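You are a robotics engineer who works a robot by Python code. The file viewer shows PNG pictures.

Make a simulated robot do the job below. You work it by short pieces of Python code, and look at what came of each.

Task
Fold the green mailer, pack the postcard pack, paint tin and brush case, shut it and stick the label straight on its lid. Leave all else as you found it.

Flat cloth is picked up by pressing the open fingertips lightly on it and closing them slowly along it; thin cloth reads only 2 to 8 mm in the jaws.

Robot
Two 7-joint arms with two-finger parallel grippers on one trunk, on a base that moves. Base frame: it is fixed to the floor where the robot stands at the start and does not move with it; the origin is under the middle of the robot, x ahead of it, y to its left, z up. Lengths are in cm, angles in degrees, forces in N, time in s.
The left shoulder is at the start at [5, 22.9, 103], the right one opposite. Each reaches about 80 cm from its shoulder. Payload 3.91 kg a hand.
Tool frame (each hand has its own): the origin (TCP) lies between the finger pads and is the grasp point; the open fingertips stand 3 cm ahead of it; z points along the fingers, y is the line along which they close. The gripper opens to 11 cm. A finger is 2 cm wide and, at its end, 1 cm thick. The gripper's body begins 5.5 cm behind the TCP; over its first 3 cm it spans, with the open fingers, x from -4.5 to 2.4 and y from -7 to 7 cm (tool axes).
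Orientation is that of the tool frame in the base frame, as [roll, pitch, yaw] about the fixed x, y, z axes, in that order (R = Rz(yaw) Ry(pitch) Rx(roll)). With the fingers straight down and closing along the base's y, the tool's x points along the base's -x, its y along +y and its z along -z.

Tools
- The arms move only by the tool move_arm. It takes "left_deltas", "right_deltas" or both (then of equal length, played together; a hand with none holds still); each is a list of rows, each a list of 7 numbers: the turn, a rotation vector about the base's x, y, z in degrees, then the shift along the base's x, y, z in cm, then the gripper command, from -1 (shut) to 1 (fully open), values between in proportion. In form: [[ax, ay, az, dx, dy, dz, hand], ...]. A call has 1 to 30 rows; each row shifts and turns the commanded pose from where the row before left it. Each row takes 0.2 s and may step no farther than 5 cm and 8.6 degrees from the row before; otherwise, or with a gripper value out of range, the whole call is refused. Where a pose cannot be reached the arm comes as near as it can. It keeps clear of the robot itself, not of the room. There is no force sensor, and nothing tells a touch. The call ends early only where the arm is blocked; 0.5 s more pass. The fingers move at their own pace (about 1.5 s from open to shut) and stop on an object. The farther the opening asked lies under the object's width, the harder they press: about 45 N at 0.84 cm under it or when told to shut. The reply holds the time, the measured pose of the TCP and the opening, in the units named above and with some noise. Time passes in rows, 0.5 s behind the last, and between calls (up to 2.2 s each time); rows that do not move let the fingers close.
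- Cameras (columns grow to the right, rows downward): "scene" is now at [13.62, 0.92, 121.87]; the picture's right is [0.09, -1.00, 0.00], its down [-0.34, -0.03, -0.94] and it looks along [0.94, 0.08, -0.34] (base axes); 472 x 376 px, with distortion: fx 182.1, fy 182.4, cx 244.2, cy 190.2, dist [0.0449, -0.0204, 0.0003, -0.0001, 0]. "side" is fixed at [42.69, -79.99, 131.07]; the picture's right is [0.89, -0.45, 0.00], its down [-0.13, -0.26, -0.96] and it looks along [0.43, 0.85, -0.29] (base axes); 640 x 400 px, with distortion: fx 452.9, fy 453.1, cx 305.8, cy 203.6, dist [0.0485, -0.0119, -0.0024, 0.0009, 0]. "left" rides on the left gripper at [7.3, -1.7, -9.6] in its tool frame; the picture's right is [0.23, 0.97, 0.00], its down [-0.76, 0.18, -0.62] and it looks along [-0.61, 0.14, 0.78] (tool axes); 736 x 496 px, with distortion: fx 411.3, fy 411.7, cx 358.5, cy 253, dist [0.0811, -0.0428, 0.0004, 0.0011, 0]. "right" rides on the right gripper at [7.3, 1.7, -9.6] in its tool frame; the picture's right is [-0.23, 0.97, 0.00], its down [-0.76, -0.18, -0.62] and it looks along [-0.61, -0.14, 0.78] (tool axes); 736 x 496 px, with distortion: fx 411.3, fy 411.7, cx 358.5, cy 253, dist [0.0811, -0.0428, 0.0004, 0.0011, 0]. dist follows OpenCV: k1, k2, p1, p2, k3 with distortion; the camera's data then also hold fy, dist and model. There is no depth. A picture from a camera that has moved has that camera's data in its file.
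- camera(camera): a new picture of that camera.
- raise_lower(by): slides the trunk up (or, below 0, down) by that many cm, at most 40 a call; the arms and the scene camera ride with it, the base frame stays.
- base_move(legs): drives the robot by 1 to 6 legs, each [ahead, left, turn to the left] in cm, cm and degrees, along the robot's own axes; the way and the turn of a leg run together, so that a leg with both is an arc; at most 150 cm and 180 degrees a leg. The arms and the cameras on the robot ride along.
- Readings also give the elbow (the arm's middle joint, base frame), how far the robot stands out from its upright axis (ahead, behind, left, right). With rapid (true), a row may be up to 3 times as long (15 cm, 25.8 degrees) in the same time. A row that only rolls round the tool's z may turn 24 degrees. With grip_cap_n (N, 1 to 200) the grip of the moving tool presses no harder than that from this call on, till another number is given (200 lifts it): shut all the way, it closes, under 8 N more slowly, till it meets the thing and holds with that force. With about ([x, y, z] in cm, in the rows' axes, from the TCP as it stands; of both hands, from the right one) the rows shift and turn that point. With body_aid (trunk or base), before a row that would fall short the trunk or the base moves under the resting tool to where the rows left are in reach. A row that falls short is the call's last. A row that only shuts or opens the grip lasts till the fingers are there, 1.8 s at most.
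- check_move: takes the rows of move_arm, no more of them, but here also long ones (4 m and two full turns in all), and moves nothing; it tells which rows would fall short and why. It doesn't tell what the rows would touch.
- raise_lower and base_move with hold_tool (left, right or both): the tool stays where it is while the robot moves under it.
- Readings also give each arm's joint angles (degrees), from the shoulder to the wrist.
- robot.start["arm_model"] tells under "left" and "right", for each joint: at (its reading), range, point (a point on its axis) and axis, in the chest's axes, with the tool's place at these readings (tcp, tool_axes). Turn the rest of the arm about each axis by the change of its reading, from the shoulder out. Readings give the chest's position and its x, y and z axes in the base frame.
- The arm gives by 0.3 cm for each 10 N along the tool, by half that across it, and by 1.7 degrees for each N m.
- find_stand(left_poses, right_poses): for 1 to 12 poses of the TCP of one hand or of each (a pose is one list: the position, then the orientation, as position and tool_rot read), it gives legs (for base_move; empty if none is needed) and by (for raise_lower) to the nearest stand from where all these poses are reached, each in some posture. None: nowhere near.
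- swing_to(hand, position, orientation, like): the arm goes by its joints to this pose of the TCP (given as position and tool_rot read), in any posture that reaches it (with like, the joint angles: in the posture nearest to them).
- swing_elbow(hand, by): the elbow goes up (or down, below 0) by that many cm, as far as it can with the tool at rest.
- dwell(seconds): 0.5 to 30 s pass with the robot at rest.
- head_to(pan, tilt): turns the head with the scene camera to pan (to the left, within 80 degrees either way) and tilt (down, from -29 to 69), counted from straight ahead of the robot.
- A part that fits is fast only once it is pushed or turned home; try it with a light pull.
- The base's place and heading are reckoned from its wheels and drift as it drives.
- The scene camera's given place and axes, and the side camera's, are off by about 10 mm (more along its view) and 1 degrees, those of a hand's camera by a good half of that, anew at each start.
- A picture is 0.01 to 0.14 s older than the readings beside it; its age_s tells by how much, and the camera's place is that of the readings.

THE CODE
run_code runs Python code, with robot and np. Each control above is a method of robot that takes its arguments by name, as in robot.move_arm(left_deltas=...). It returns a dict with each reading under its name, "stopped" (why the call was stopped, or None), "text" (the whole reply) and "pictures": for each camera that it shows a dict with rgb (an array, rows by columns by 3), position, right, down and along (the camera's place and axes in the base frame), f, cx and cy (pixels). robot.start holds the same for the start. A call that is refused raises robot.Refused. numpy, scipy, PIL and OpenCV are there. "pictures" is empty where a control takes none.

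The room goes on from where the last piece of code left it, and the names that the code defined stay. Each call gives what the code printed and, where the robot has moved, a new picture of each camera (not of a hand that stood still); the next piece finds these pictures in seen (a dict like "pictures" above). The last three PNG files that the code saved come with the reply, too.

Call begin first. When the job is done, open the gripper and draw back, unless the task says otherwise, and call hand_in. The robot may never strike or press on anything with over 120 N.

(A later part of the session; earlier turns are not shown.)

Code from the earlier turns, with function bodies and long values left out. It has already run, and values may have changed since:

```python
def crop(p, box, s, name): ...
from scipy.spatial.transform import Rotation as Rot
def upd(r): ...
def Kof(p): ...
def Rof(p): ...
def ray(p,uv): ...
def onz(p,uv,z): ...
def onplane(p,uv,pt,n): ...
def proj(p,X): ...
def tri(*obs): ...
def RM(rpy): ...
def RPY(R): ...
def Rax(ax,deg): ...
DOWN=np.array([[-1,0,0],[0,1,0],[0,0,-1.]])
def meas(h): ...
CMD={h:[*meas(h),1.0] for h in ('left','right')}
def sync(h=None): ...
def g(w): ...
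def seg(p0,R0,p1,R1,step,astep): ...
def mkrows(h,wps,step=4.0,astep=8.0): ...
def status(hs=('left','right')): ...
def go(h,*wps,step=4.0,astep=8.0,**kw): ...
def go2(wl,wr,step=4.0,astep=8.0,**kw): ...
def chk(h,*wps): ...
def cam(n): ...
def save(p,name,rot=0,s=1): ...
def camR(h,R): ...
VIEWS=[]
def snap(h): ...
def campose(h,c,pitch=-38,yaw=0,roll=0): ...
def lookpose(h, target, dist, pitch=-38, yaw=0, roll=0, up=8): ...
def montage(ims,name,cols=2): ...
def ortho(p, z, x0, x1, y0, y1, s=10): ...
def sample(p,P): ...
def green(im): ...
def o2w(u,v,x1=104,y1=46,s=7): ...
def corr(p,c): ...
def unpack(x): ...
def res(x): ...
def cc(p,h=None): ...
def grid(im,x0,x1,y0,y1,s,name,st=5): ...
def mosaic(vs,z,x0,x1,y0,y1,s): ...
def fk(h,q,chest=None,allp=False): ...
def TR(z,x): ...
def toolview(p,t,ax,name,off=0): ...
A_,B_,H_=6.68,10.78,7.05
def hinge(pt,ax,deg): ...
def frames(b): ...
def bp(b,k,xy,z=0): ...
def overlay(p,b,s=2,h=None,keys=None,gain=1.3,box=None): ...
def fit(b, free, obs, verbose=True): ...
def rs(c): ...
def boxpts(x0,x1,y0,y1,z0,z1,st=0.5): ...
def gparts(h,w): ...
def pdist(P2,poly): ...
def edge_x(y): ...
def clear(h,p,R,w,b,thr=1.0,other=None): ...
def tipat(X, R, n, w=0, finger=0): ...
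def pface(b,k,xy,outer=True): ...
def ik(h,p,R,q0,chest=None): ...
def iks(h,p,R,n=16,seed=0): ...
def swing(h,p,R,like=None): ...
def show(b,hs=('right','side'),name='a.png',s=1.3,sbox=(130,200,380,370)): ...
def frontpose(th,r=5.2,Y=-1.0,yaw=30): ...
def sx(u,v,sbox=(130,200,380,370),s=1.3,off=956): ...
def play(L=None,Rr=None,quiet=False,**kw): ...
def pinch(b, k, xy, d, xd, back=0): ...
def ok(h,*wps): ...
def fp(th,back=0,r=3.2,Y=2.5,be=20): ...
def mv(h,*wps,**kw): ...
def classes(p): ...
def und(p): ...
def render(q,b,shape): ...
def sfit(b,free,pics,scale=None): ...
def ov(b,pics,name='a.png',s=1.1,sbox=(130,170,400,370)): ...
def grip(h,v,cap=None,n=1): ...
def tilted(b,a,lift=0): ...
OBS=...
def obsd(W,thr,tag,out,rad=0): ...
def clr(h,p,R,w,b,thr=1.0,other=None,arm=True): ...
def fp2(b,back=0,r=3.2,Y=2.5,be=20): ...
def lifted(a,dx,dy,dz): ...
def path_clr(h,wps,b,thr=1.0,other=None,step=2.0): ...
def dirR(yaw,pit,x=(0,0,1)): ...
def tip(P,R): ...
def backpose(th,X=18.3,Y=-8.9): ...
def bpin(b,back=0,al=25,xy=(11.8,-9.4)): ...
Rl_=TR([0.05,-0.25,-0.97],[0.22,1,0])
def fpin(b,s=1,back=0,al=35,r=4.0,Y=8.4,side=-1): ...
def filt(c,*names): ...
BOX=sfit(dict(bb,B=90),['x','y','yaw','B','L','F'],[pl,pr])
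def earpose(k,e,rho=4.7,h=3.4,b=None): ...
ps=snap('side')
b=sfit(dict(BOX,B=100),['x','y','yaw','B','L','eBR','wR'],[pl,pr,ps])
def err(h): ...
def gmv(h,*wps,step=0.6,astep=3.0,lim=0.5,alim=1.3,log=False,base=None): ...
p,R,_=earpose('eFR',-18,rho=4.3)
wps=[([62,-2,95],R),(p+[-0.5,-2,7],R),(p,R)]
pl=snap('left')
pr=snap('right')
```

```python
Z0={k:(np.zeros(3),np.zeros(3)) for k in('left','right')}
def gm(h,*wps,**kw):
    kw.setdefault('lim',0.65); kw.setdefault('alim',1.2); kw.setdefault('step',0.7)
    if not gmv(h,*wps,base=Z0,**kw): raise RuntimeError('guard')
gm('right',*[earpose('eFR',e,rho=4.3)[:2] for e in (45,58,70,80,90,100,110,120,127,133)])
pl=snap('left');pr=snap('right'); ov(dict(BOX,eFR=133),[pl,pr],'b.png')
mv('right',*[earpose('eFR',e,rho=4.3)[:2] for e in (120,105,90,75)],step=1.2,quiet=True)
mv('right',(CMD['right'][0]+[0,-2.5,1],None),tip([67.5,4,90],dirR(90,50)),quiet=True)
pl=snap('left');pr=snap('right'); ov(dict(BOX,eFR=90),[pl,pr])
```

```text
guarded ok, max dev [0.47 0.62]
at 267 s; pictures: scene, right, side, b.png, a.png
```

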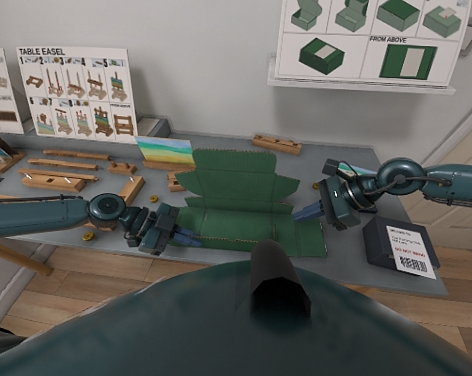

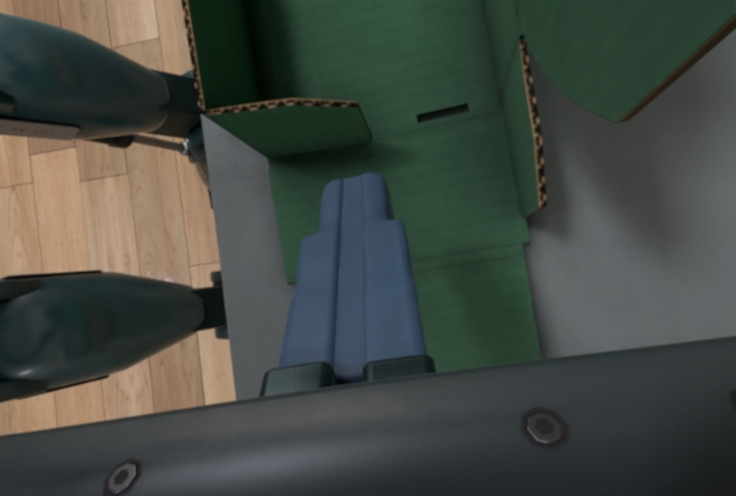

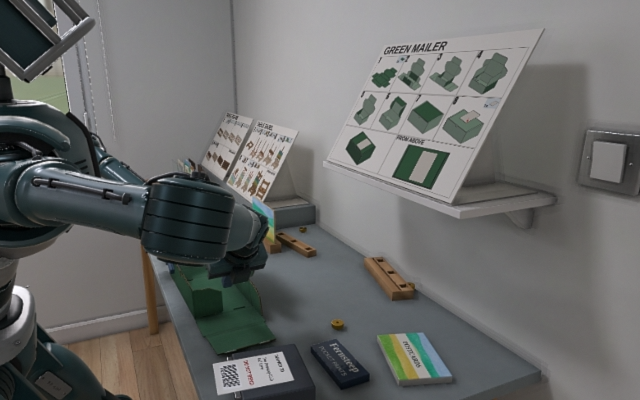

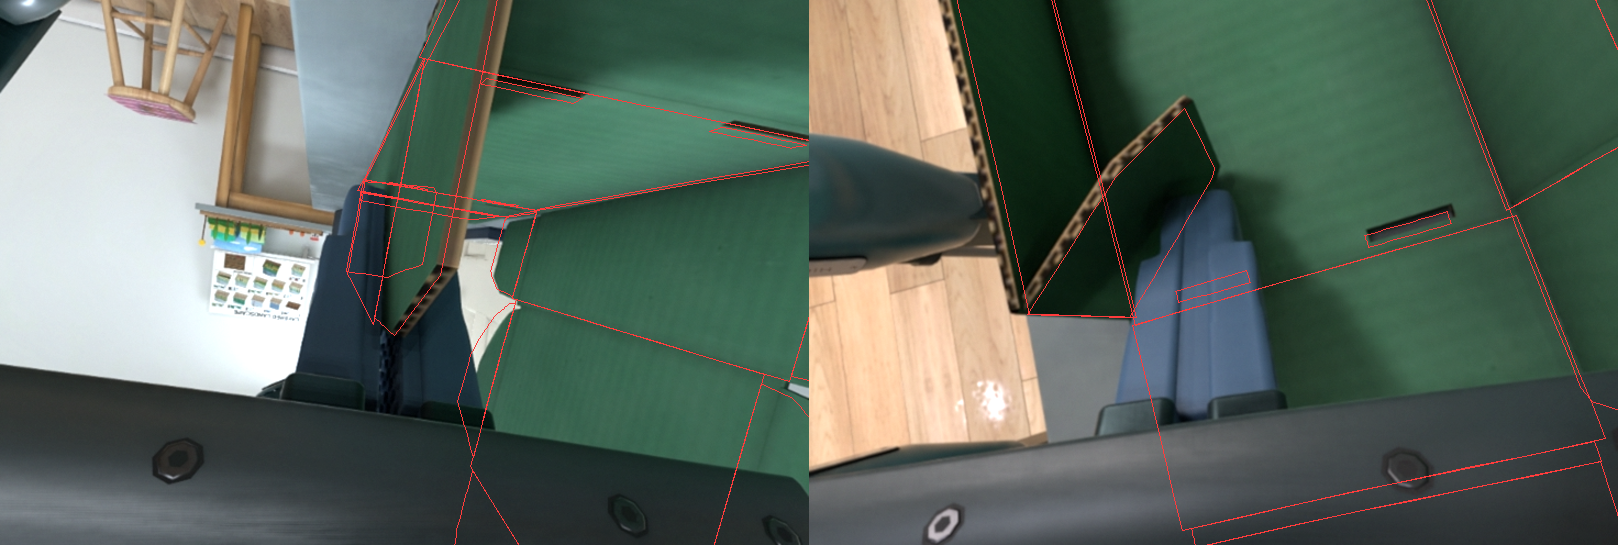

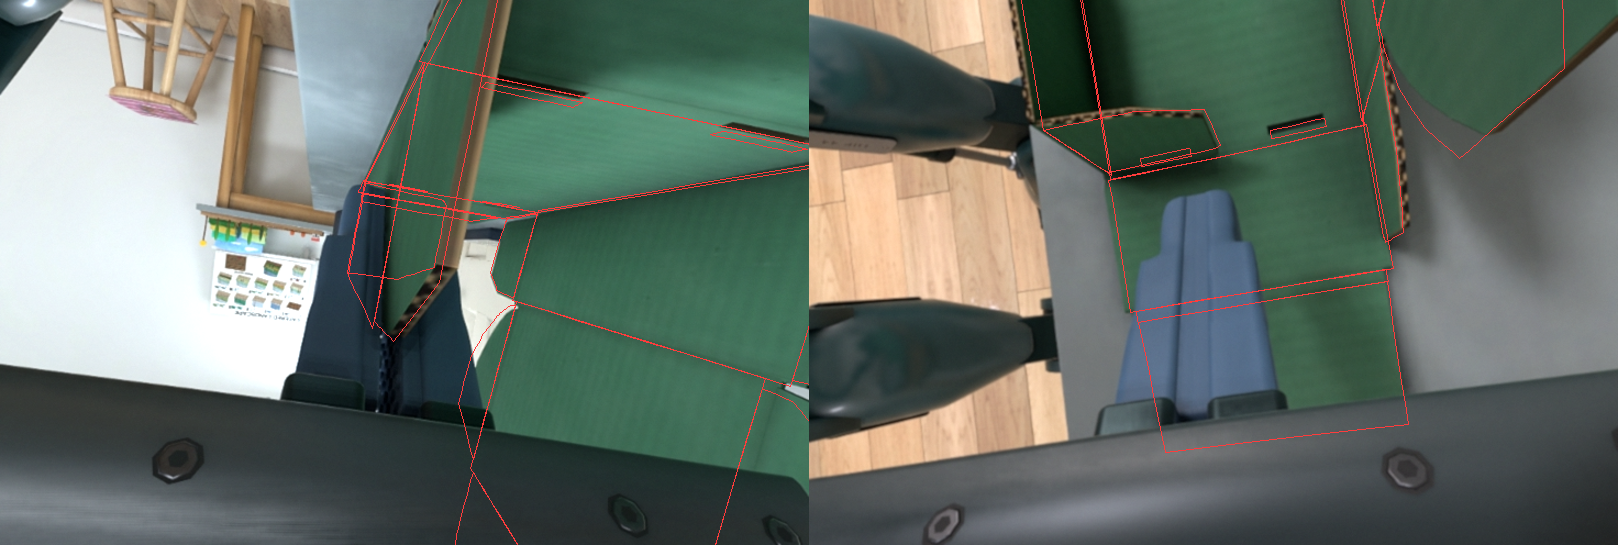

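```python
BOX.update(y=19.9,x=68.1)
mv('right',(earpose('eFR',75,rho=4.3)[0]+[0,-2,1],earpose('eFR',75)[1]),*[earpose('eFR',e,rho=4.3)[:2] for e in (75,90,105,120)],step=1.2,quiet=True)
gm('right',*[earpose('eFR',e,rho=4.3)[:2] for e in (128,133,137)])
mv('right',*[earpose('eFR',e,rho=4.3)[:2] for e in (120,105,90,75)],step=1.2,quiet=True)
mv('right',(CMD['right'][0]+[0,-2.5,1],None),tip([67.5,2,92],dirR(90,42)),quiet=True)
grip('left',g(3)); mv('left',fpin(BOX,1,9),step=2,quiet=True); mv('left',([66,45,101],Rl_),quiet=True)
pl=snap('left');pr=snap('right'); BOX=sfit(dict(BOX,eFR=92),['x','y','yaw','B','L','F','wR'],[pl,pr]); ov(BOX,[pl,pr])
def bpinL(b,back=0,al=25,xy=(11.6,8.9)):
    a=np.radians(al); return pinch(b,'B',xy,(-np.sin(a),-np.cos(a)),(1,0),back)
print(clr('left',*bpinL(BOX,10),3,BOX,2),filt(clr('left',*bpinL(dict(BOX,B=87)),.25,dict(BOX,B=87),2),'B','L','eBL','wL'))
print(ok('left',bpinL(BOX,10),bpinL(BOX)))
for x in iks('left',*bpinL(BOX,10))[:4]: print(x)
```

```text
guarded ok, max dev [0.34 0.48]
left width 2.96
{'x': 68.15, 'y': 19.97, 'yaw': -0.41, 'B': 97.9, 'L': -2.6, 'F': 88.93, 'wR': -4.95} cost 4.3
{} {'body:eBL': 1.3, 'body:wL': 0.85, 'cam:wL': 0.85, 'f-:block': 1.34, 'body:block': 0.0}
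left hand would fall short: row 1, 2 (row 1: joint 7 at its end (1 is at the shoulder); short by 5.8 cm and 76.0 degrees; another posture of the arm reaches the last pose; with body_aid the robot looks for a place from which the rows are in reach)
False
(56, array([  64.,   69.,  -90.,   88.,  -24.,   59., -114.]), array([ 46.,  66., 111.]))
(54, array([  57.,   69.,  -80.,   88.,  -28.,   61., -111.]), array([ 46.,  66., 110.]))
(49, array([  34.,   65.,  -49.,   88.,  -43.,   66., -102.]), array([ 44.,  65., 106.]))
(38, array([ 22.,  58., -29.,  88., 126., -73.,  85.]), array([ 43.,  63., 102.]))
at 279 s; pictures: scene, right, left, side, a.png
```

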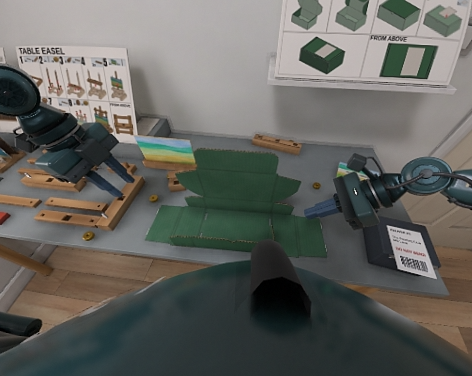

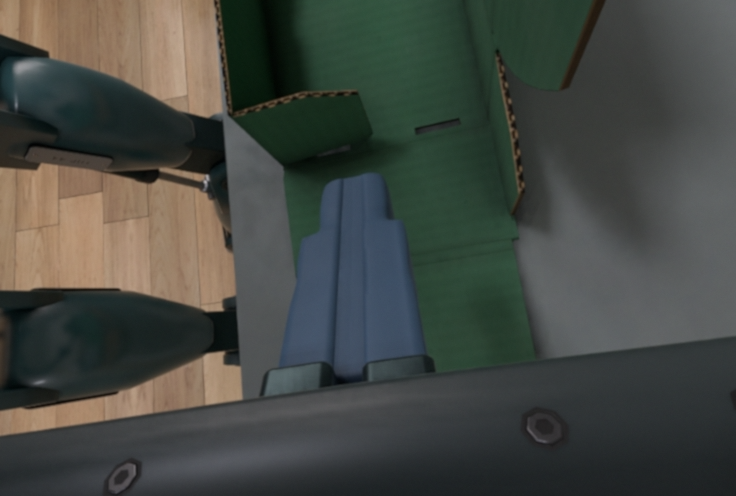

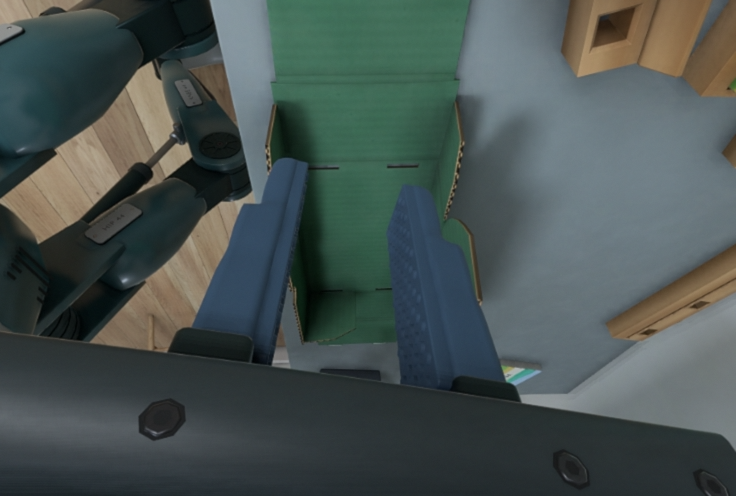

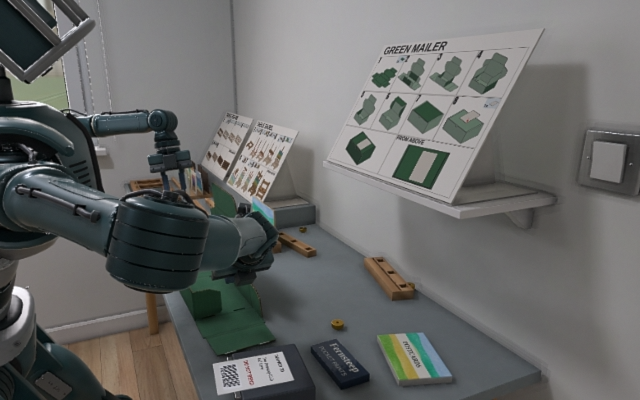

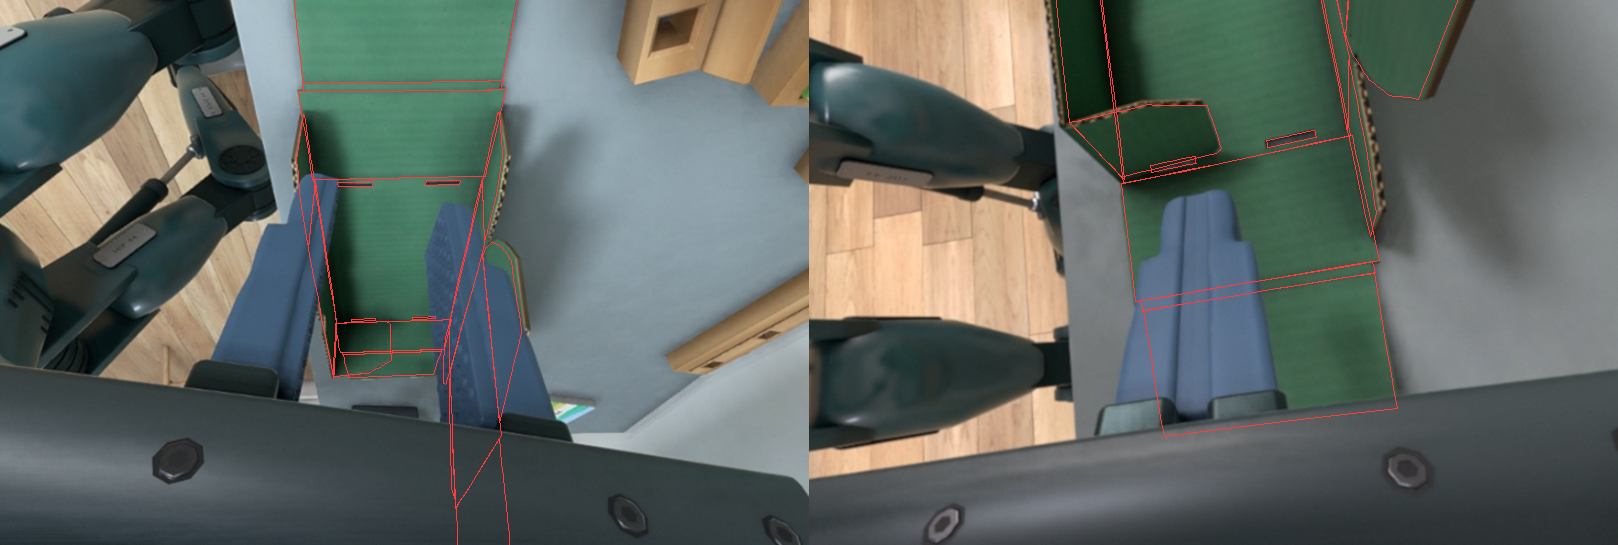

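```python
BOX['eFR']=94; BOX['B']=97
b1=dict(BOX,B=87,x=BOX['x']-1.5,y=BOX['y']-2.5,yaw=0)
print(filt(clr('left',*bpinL(BOX),3,BOX,2),'B','L','eBL','wL'),filt(clr('left',*bpinL(b1),.25,b1,2),'B','L','eBL','wL'))
wps=[([63,45,104],DOWN),([64,45,103],dirR(-90,70)),bpinL(BOX,10)]
path_clr('left',wps,BOX,2)
mv('left',*wps)
pl=snap('left');pr=snap('right'); ov(BOX,[pl,pr])
for e in (-15,0,20,45,70,90,115,135):
    p,R,b=earpose('eBR',e,rho=4.4,b=b1); print(e,filt(clr('right',p,R,0,b,1.5),'eBR'))
```

```text
{'body:eBL': 1.3, 'body:wL': 0.85, 'cam:wL': 0.85, 'f-:block': 1.55, 'body:block': 0.0} {'body:eBL': 1.3, 'body:wL': 0.85, 'cam:wL': 0.85, 'body:block': 0.63}
left {'ik': (np.float64(39.0), 1)}
left pos [73.58 40.66 90.55] rpy [-163.8  -64.  -104.9] w 2.96 err [-0.13  0.05 -0.06] [ 0.1  -0.03  0.16] J [64.1, 69.1, -89.3, 87.8, 155.1, -60.2, 68.0] elb [46.62, 65.8, 111.07]
-15 {}
0 {}
20 {}
45 {}
70 {}
90 {}
115 {'f-:eFR': 0.85}
135 {'f-:eFR': 0.67, 'body:wR': 1.39}
at 287 s; pictures: scene, left, side, a.png
```

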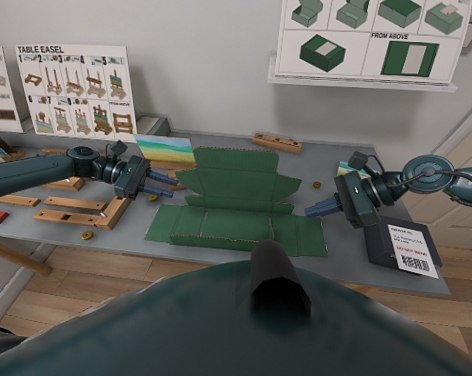

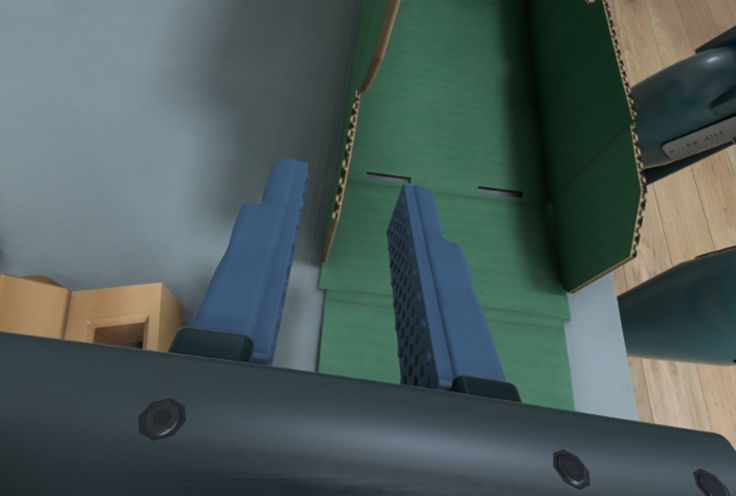

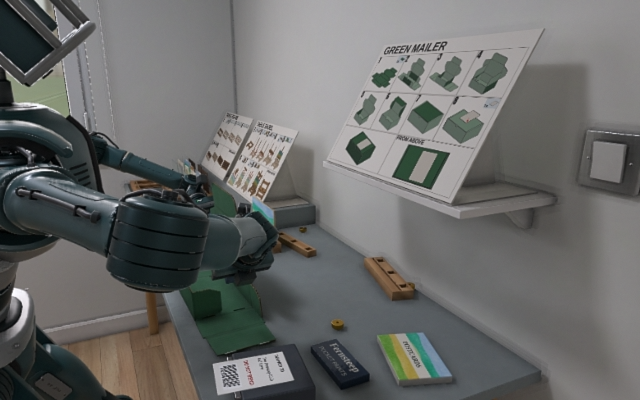

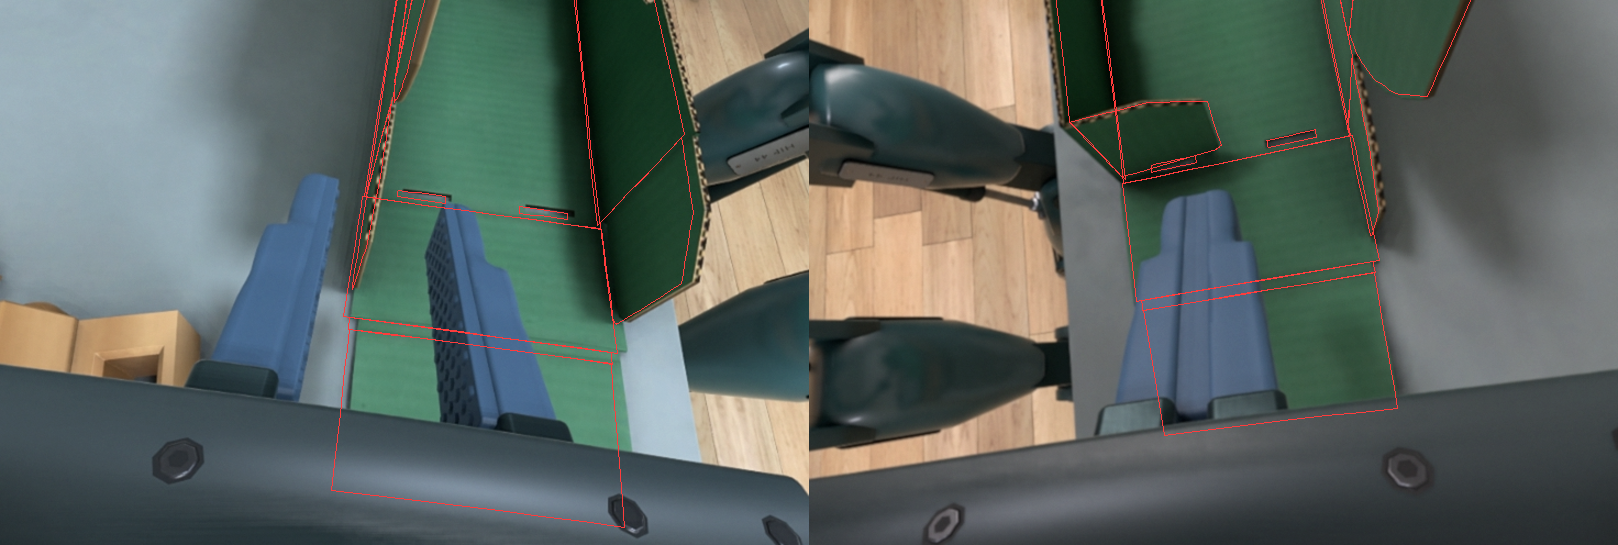

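```python
v4,v0=cc(VIEWS[4]),cc(VIEWS[0])
print(tri((v4,(389,101)),(v0,(63,101))),tri((v4,(422,46)),(v0,(74,51))),tri((v4,(418,123)),(v0,(89,122))))
print('egg',tri((v4,(404,27)),(v0,(90,32))))
OBS['block']=(77.3,82.3,38.3,44.6,84.6); OBS['block2']=(82.3,88.3,38.3,44.6,87)
print(filt(clr('left',*bpinL(BOX),3,BOX,2),'B','L','eBL','wL'),filt(clr('left',*bpinL(b1),.25,b1,2),'B','L','eBL','wL'))
```

```text
(array([79.22, 41.73, 83.18]), [0.04, 0.04]) (array([82.73, 39.27, 85.37]), [0.03, 0.03]) (array([77.25, 39.23, 83.58]), [0.07, 0.07])
egg (array([86.25, 40.32, 81.51]), [0.03, 0.03])
{'body:eBL': 1.3, 'body:wL': 0.85, 'cam:wL': 0.85, 'body:block': 0.65} {'body:eBL': 1.3, 'body:wL': 0.85, 'cam:wL': 0.85, 'body:block': 1.17}
at 287 s; pictures: none, as the robot has not moved
```

```python
OBS['block']=(77.2,81.8,38.8,44.6,83.8); OBS['block2']=(81.8,88.3,38.8,44.6,85.7)
mv('left',bpinL(BOX,2),step=2,quiet=True); gm('left',bpinL(BOX)); grip('left',-1,45,2)
gm('left',bpinL(b1),step=1.0); BOX=b1
p,R,_=earpose('eBR',-15,rho=4.4)
wps=[([70,-4,94],dirR(90,36),-1),(p+[0.5,-7,4],R),(p+[0.5,-4.5,0.5],R),(p,R)]
w=path_clr('right',wps,BOX,1.2); assert not w
mv('right',*wps,step=2.5,quiet=True)
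gm('right',*[earpose('eBR',e,rho=4.4)[:2] for e in (0,10,20,32,45,58)])
pl=snap('left');pr=snap('right'); ov(dict(BOX,eBR=58),[pl,pr])
```

```text
guarded ok, max dev [0.44 0.31]
left width 0.25
guarded ok, max dev [0.44 0.31]
right {'f-:eBR': (0.9, 3)}
Traceback (most recent call last):
  File "code74", line 7, in <module>
    w=path_clr('right',wps,BOX,1.2); assert not w
                                            ^^^^^
AssertionError
at 293 s; pictures: scene, left, side
```

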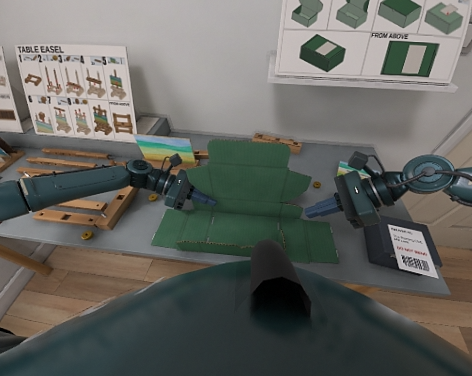

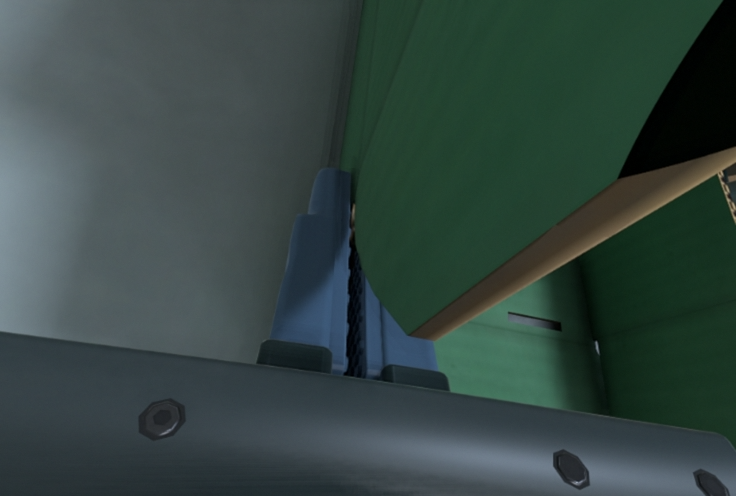

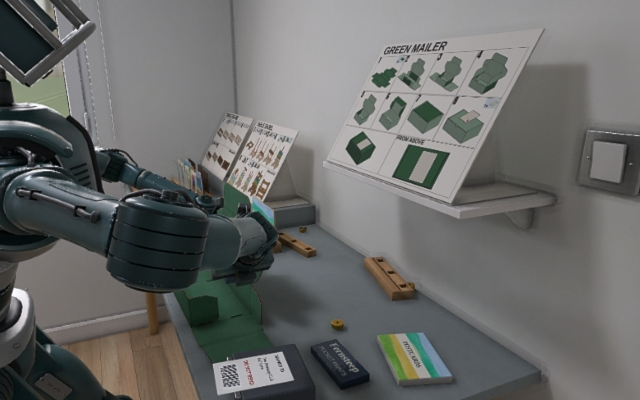

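```python
pr=snap('right'); b=sfit(BOX,['x','y','yaw','B','F','wR'],[pr]); BOX.update(x=b['x'],y=b['y'],yaw=b['yaw'])
p,R,_=earpose('eBR',-15,rho=4.4)
wps=[([70,-5,94],dirR(90,36),-1),(p+[0.5,-7,4],R),(p+[0.5,-4.5,0.5],R),(p,R)]
w=path_clr('right',wps,BOX,1.2); assert all(v[0]>0.6 for v in w.values())
mv('right',*wps,step=2.5,quiet=True)
gm('right',*[earpose('eBR',e,rho=4.4)[:2] for e in (0,10,20,32,45,58)])
pl=snap('left');pr=snap('right'); ov(dict(BOX,eBR=58),[pl,pr])
```

```text
{'x': 66.43, 'y': 17.27, 'yaw': 0.34, 'B': 87.99, 'F': 89.3, 'wR': -3.79} cost 2.5
right {'f-:eBR': (0.9, 3)}
guarded ok, max dev [0.44 0.54]
at 303 s; pictures: scene, right, side, a.png
```

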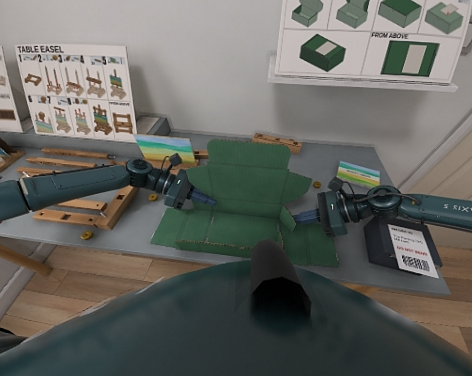

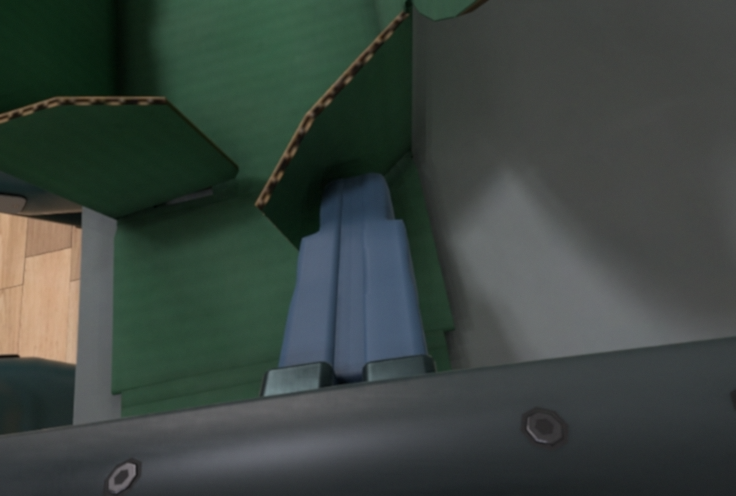

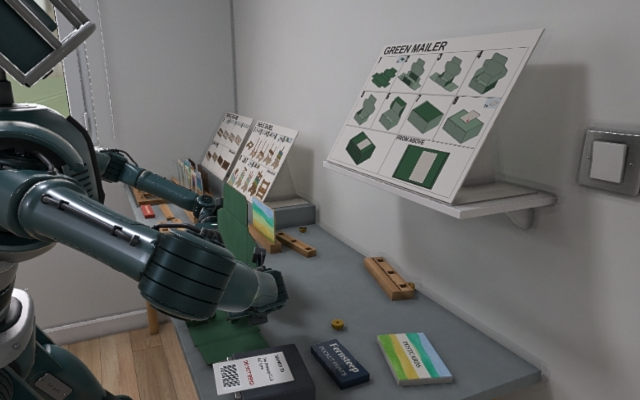

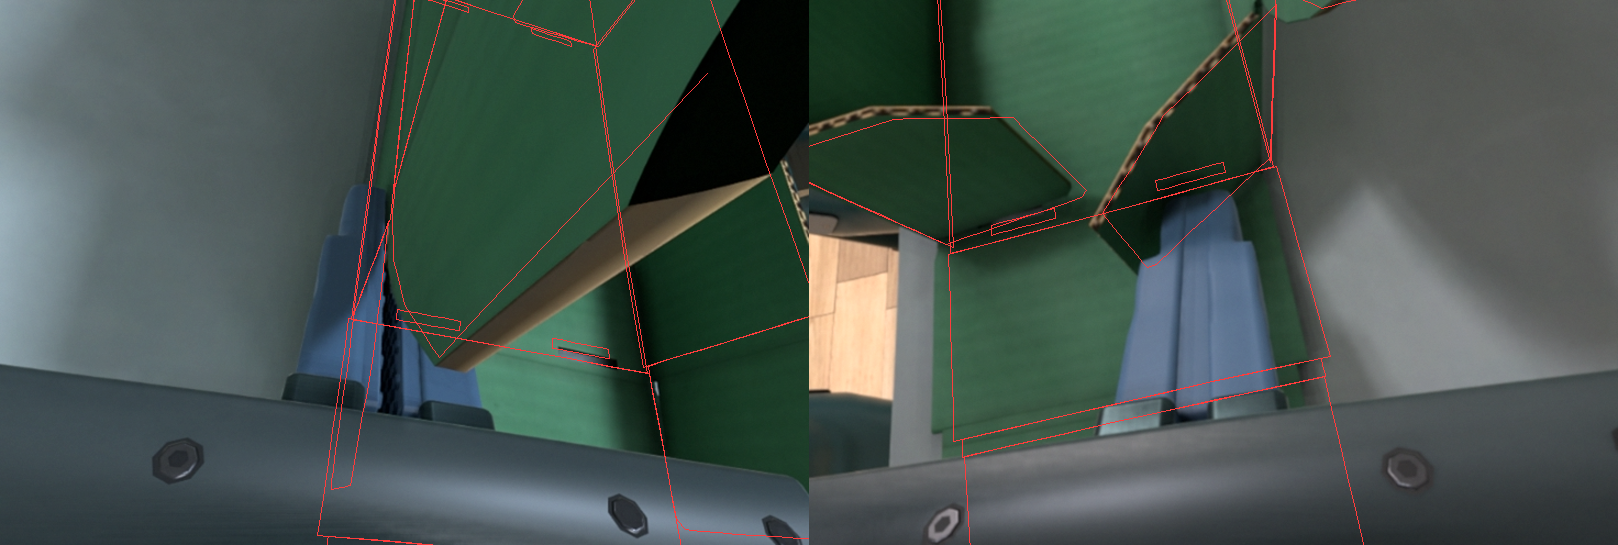

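```python
BOX['x']-=0.2
gm('right',*[earpose('eBR',e,rho=4.3)[:2] for e in (70,80,90,100,110,120,127,132,136)])
pr=snap('right'); ov(dict(BOX,eBR=136),[pr],'b.png')
mv('right',*[earpose('eBR',e,rho=4.3)[:2] for e in (120,105,90,75)],step=1.2,quiet=True)
mv('right',(CMD['right'][0]+[0,-2.5,1],None),tip([65.5,3,90],dirR(90,50)),quiet=True)
pr=snap('right'); ov(dict(BOX,eBR=94),[pr],s=2)
```

```text
guarded ok, max dev [0.52 0.63]
at 316 s; pictures: scene, right, side, b.png, a.png
```

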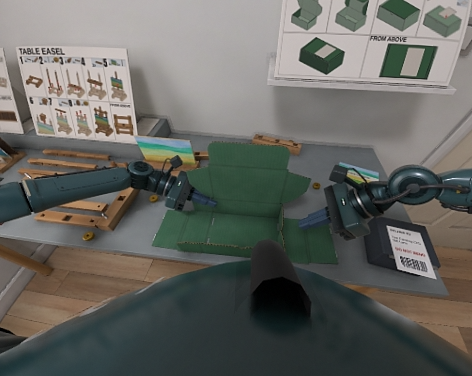

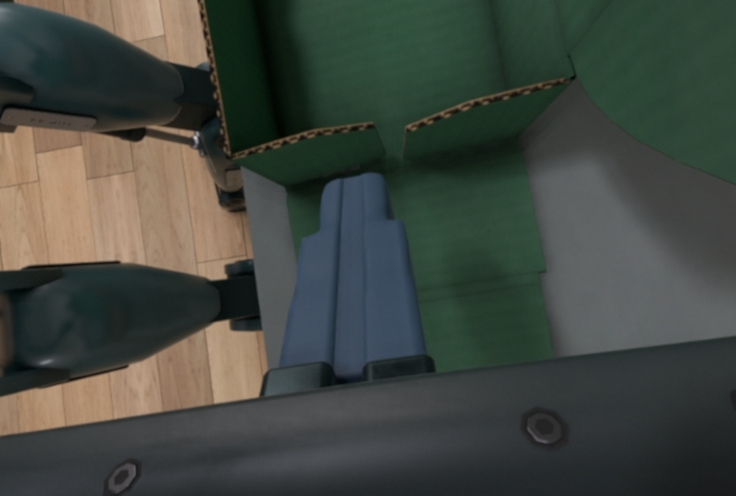

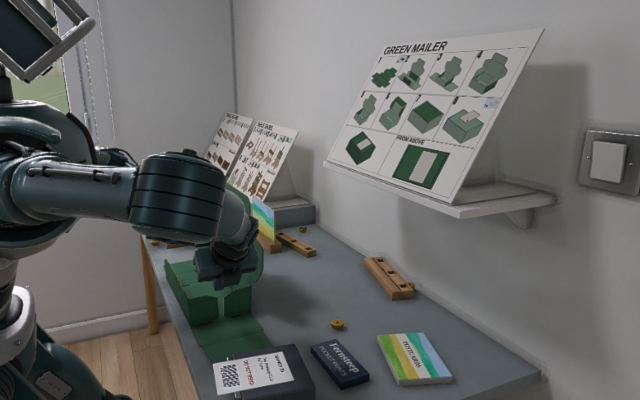

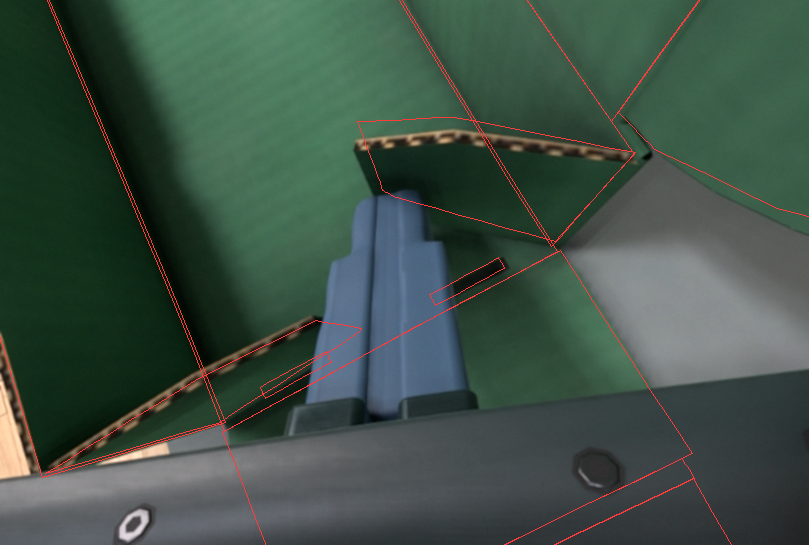

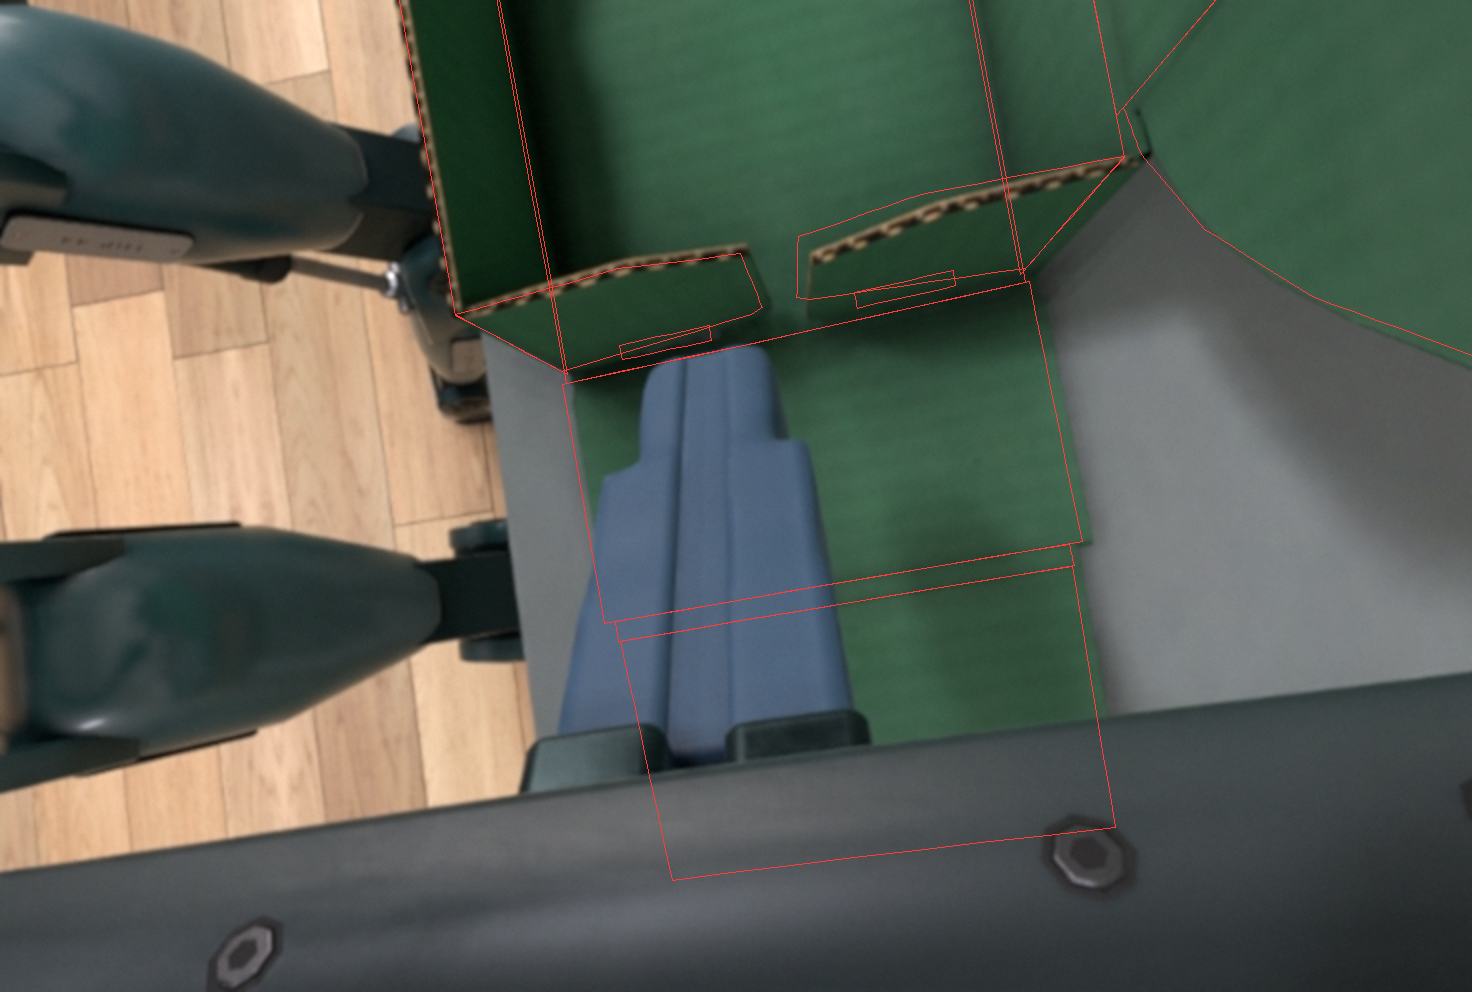

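```python
BOX['x']+=0.25
mv('right',(earpose('eBR',75,rho=4.3)[0]+[0,-2,1],earpose('eBR',75)[1]),*[earpose('eBR',e,rho=4.3)[:2] for e in (75,90,105,120)],step=1.2,quiet=True)
gm('right',*[earpose('eBR',e,rho=4.3)[:2] for e in (128,133,137,140)])
mv('right',*[earpose('eBR',e,rho=4.3)[:2] for e in (120,105,90,75)],step=1.2,quiet=True)
mv('right',(CMD['right'][0]+[0,-2.5,1],None),tip([64.5,3,92],dirR(90,48)),quiet=True)
mv('left',bpinL(dict(BOX,B=90,x=66.6,y=17.45,yaw=0)),quiet=True); grip('left',g(3))
p,R=CMD['left'][:2]; mv('left',(p-R[:,2]*10,R),tip([66,34,95],dirR(-90,42)),step=2,quiet=True); grip('left',-1)
pl=snap('left');pr=snap('right'); BOX=sfit(dict(BOX,eBR=93,B=91),['x','y','yaw','B','L','F','wR','wL'],[pl,pr]); ov(BOX,[pl,pr],s=1.3)
```

```text
guarded ok, max dev [0.44 0.5 ]
left width 3.02
left width 0.0
{'x': 66.46, 'y': 17.11, 'yaw': 0.72, 'B': 91.85, 'L': -1.42, 'F': 89.32, 'wR': -5.21, 'wL': -1.86} cost 3.5
at 330 s; pictures: scene, right, left, side, a.png
```

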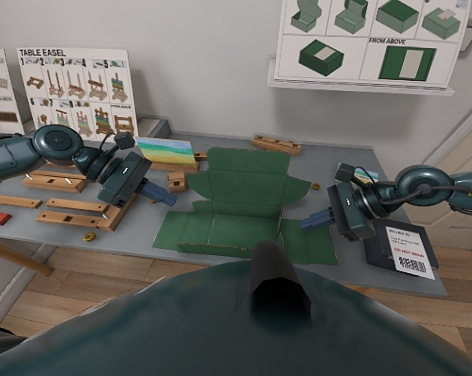

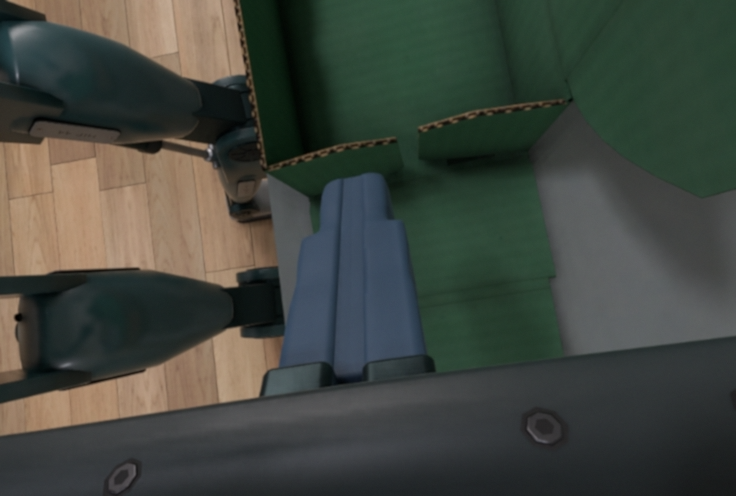

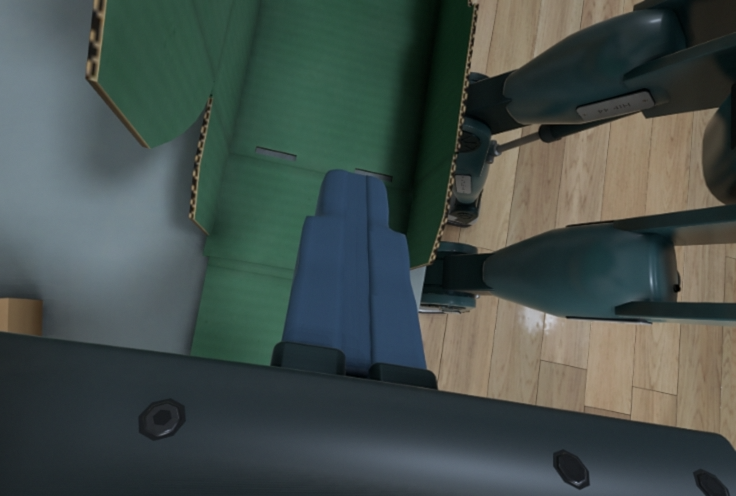

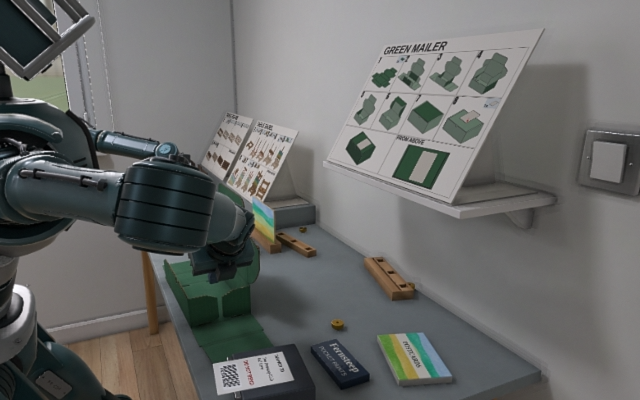

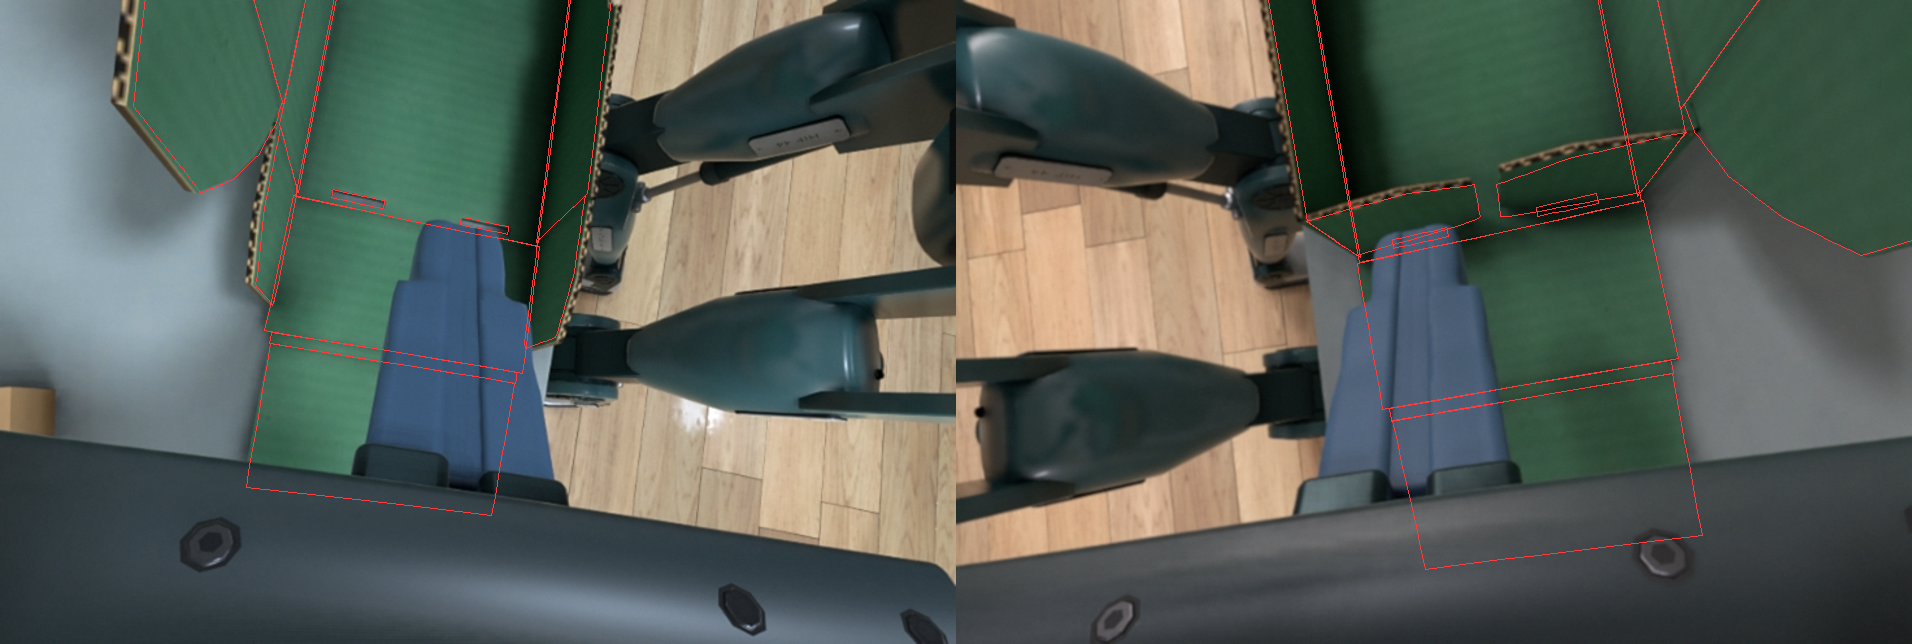

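```python
BOX.update(eFR=95,eBR=98)
def fhold(b,s,back=0,r=2.6,Y=3.2,be=20):
    a=np.radians(be); return pinch(b,'F',(-A_-r,s*Y),(np.cos(a),-s*np.sin(a)),(0,s),back)
print(filt(clr('right',*fhold(BOX,-1),3,BOX,2),'F'))
p,R=fhold(BOX,-1,8)
wps=[([62,2,99],dirR(90,70)),([61,5,98],Rax('z',-90)@TR([0,0,-1],[0,1,0])),(p,R,g(3))]
path_clr('right',wps,BOX,2); mv('right',*wps)
pl=snap('left');pr=snap('right'); b=sfit(BOX,['x','y','yaw','F'],[pr]); ov(b,[pl,pr])
```

```text
{}
right {}
right pos [59.34 10.29 93.41] rpy [-179.5   20.2  -89.3] w 3.01 err [-0.38  0.22  0.2 ] [ 0.2   0.21 -0.19] J [40.3, 29.7, -55.1, 133.3, -117.9, 99.8, 172.3] elb [53.95, -22.33, 97.22]
{'x': 66.49, 'y': 17.11, 'yaw': -0.31, 'F': 90.55} cost 2.3
at 338 s; pictures: scene, right, side, a.png
```

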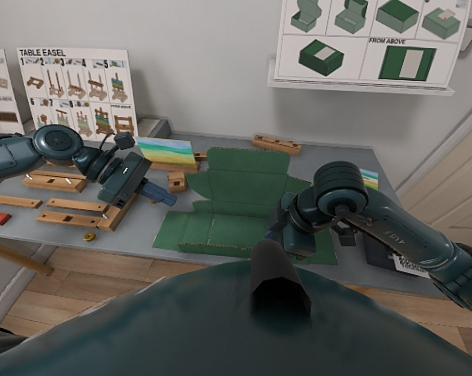

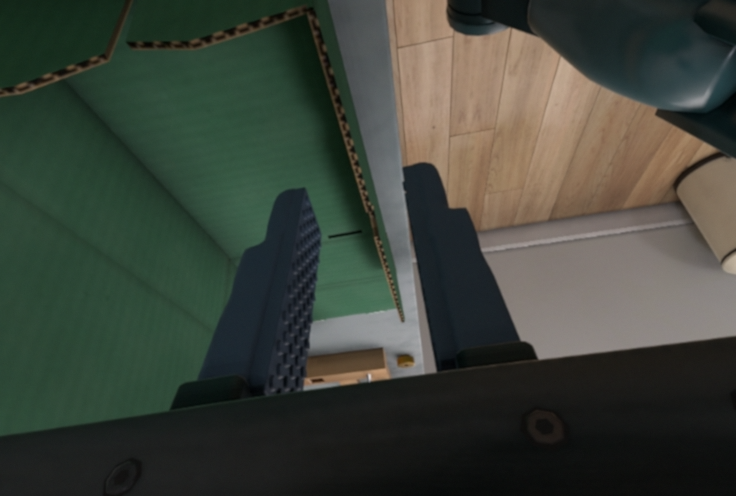

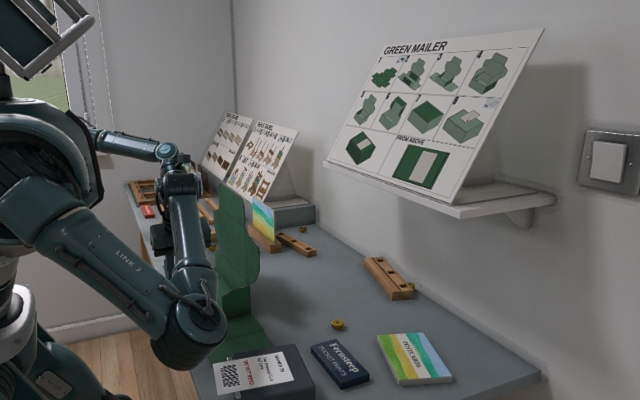

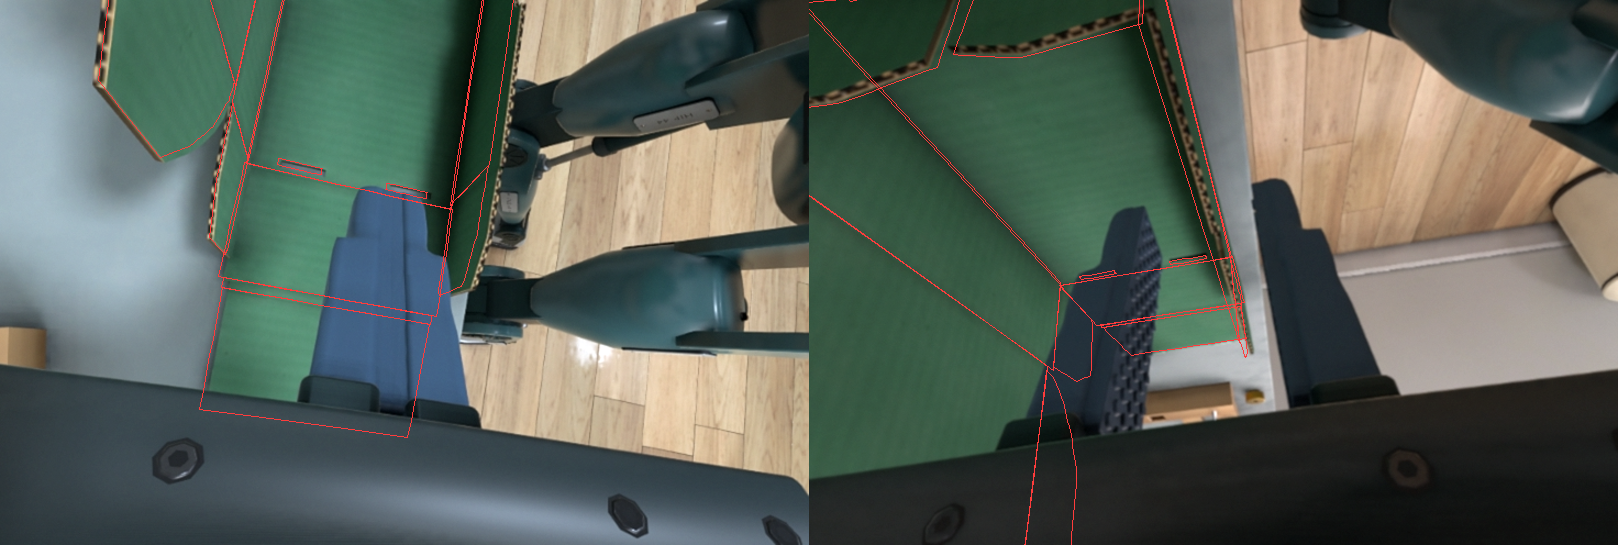

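```python
p,R=fhold(BOX,-1,8)
for x in iks('right',p,R,n=24)[:6]: print(x)
Rm=Rax('z',25)@R
mv('right',(CMD['right'][0]+[2,-1,5],Rm),([64,-10,112],Rm))
for x in iks('right',[64,-14,114],R,n=24)[:6]: print(x)
```

```text
(11, array([ 103.,   33., -118.,  133.,   80.,  -48.,    9.]), array([ 61., -24., 123.]))
(11, array([ 79.,  39., -94., 133.,  75., -68.,   4.]), array([ 60., -26., 113.]))
(11, array([ 46.,  33., -61., 133.,  65., -94.,  -6.]), array([ 55., -24., 100.]))
(11, array([ 84.,  39., -98., 133.,  76., -64.,   5.]), array([ 60., -26., 114.]))
(11, array([ 81.,  39., -96., 133.,  75., -66.,   4.]), array([ 60., -26., 113.]))
(11, array([ 81.,  39., -95., 133.,  75., -67.,   4.]), array([ 60., -26., 113.]))
right pos [ 63.58  -9.84 112.21] rpy [-179.2   20.4  -64. ] w 3.01 err [-0.42  0.16  0.21] [0.39 0.11 0.01] J [75.1, 65.1, -47.2, 119.2, -62.4, 107.0, 125.5] elb [49.12, -35.81, 115.45]
(21, array([ -0., 126.,   9., 119., -36.,  70., 113.]), array([ 37., -33., 136.]))
(19, array([108.,  79., -81., 119., -59.,  96., 137.]), array([ 43., -38., 121.]))
(19, array([111.,  79., -85., 119., 121., -96., -44.]), array([ 42., -38., 121.]))
(18, array([105.,  79., -78., 119., -59.,  97., 137.]), array([ 43., -38., 120.]))
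(18, array([104.,  79., -77., 119., 120., -97., -43.]), array([ 43., -38., 120.]))
(17, array([100.,  78., -72., 119., -60.,  98., 137.]), array([ 43., -38., 120.]))
at 340 s; pictures: scene, right, side
```

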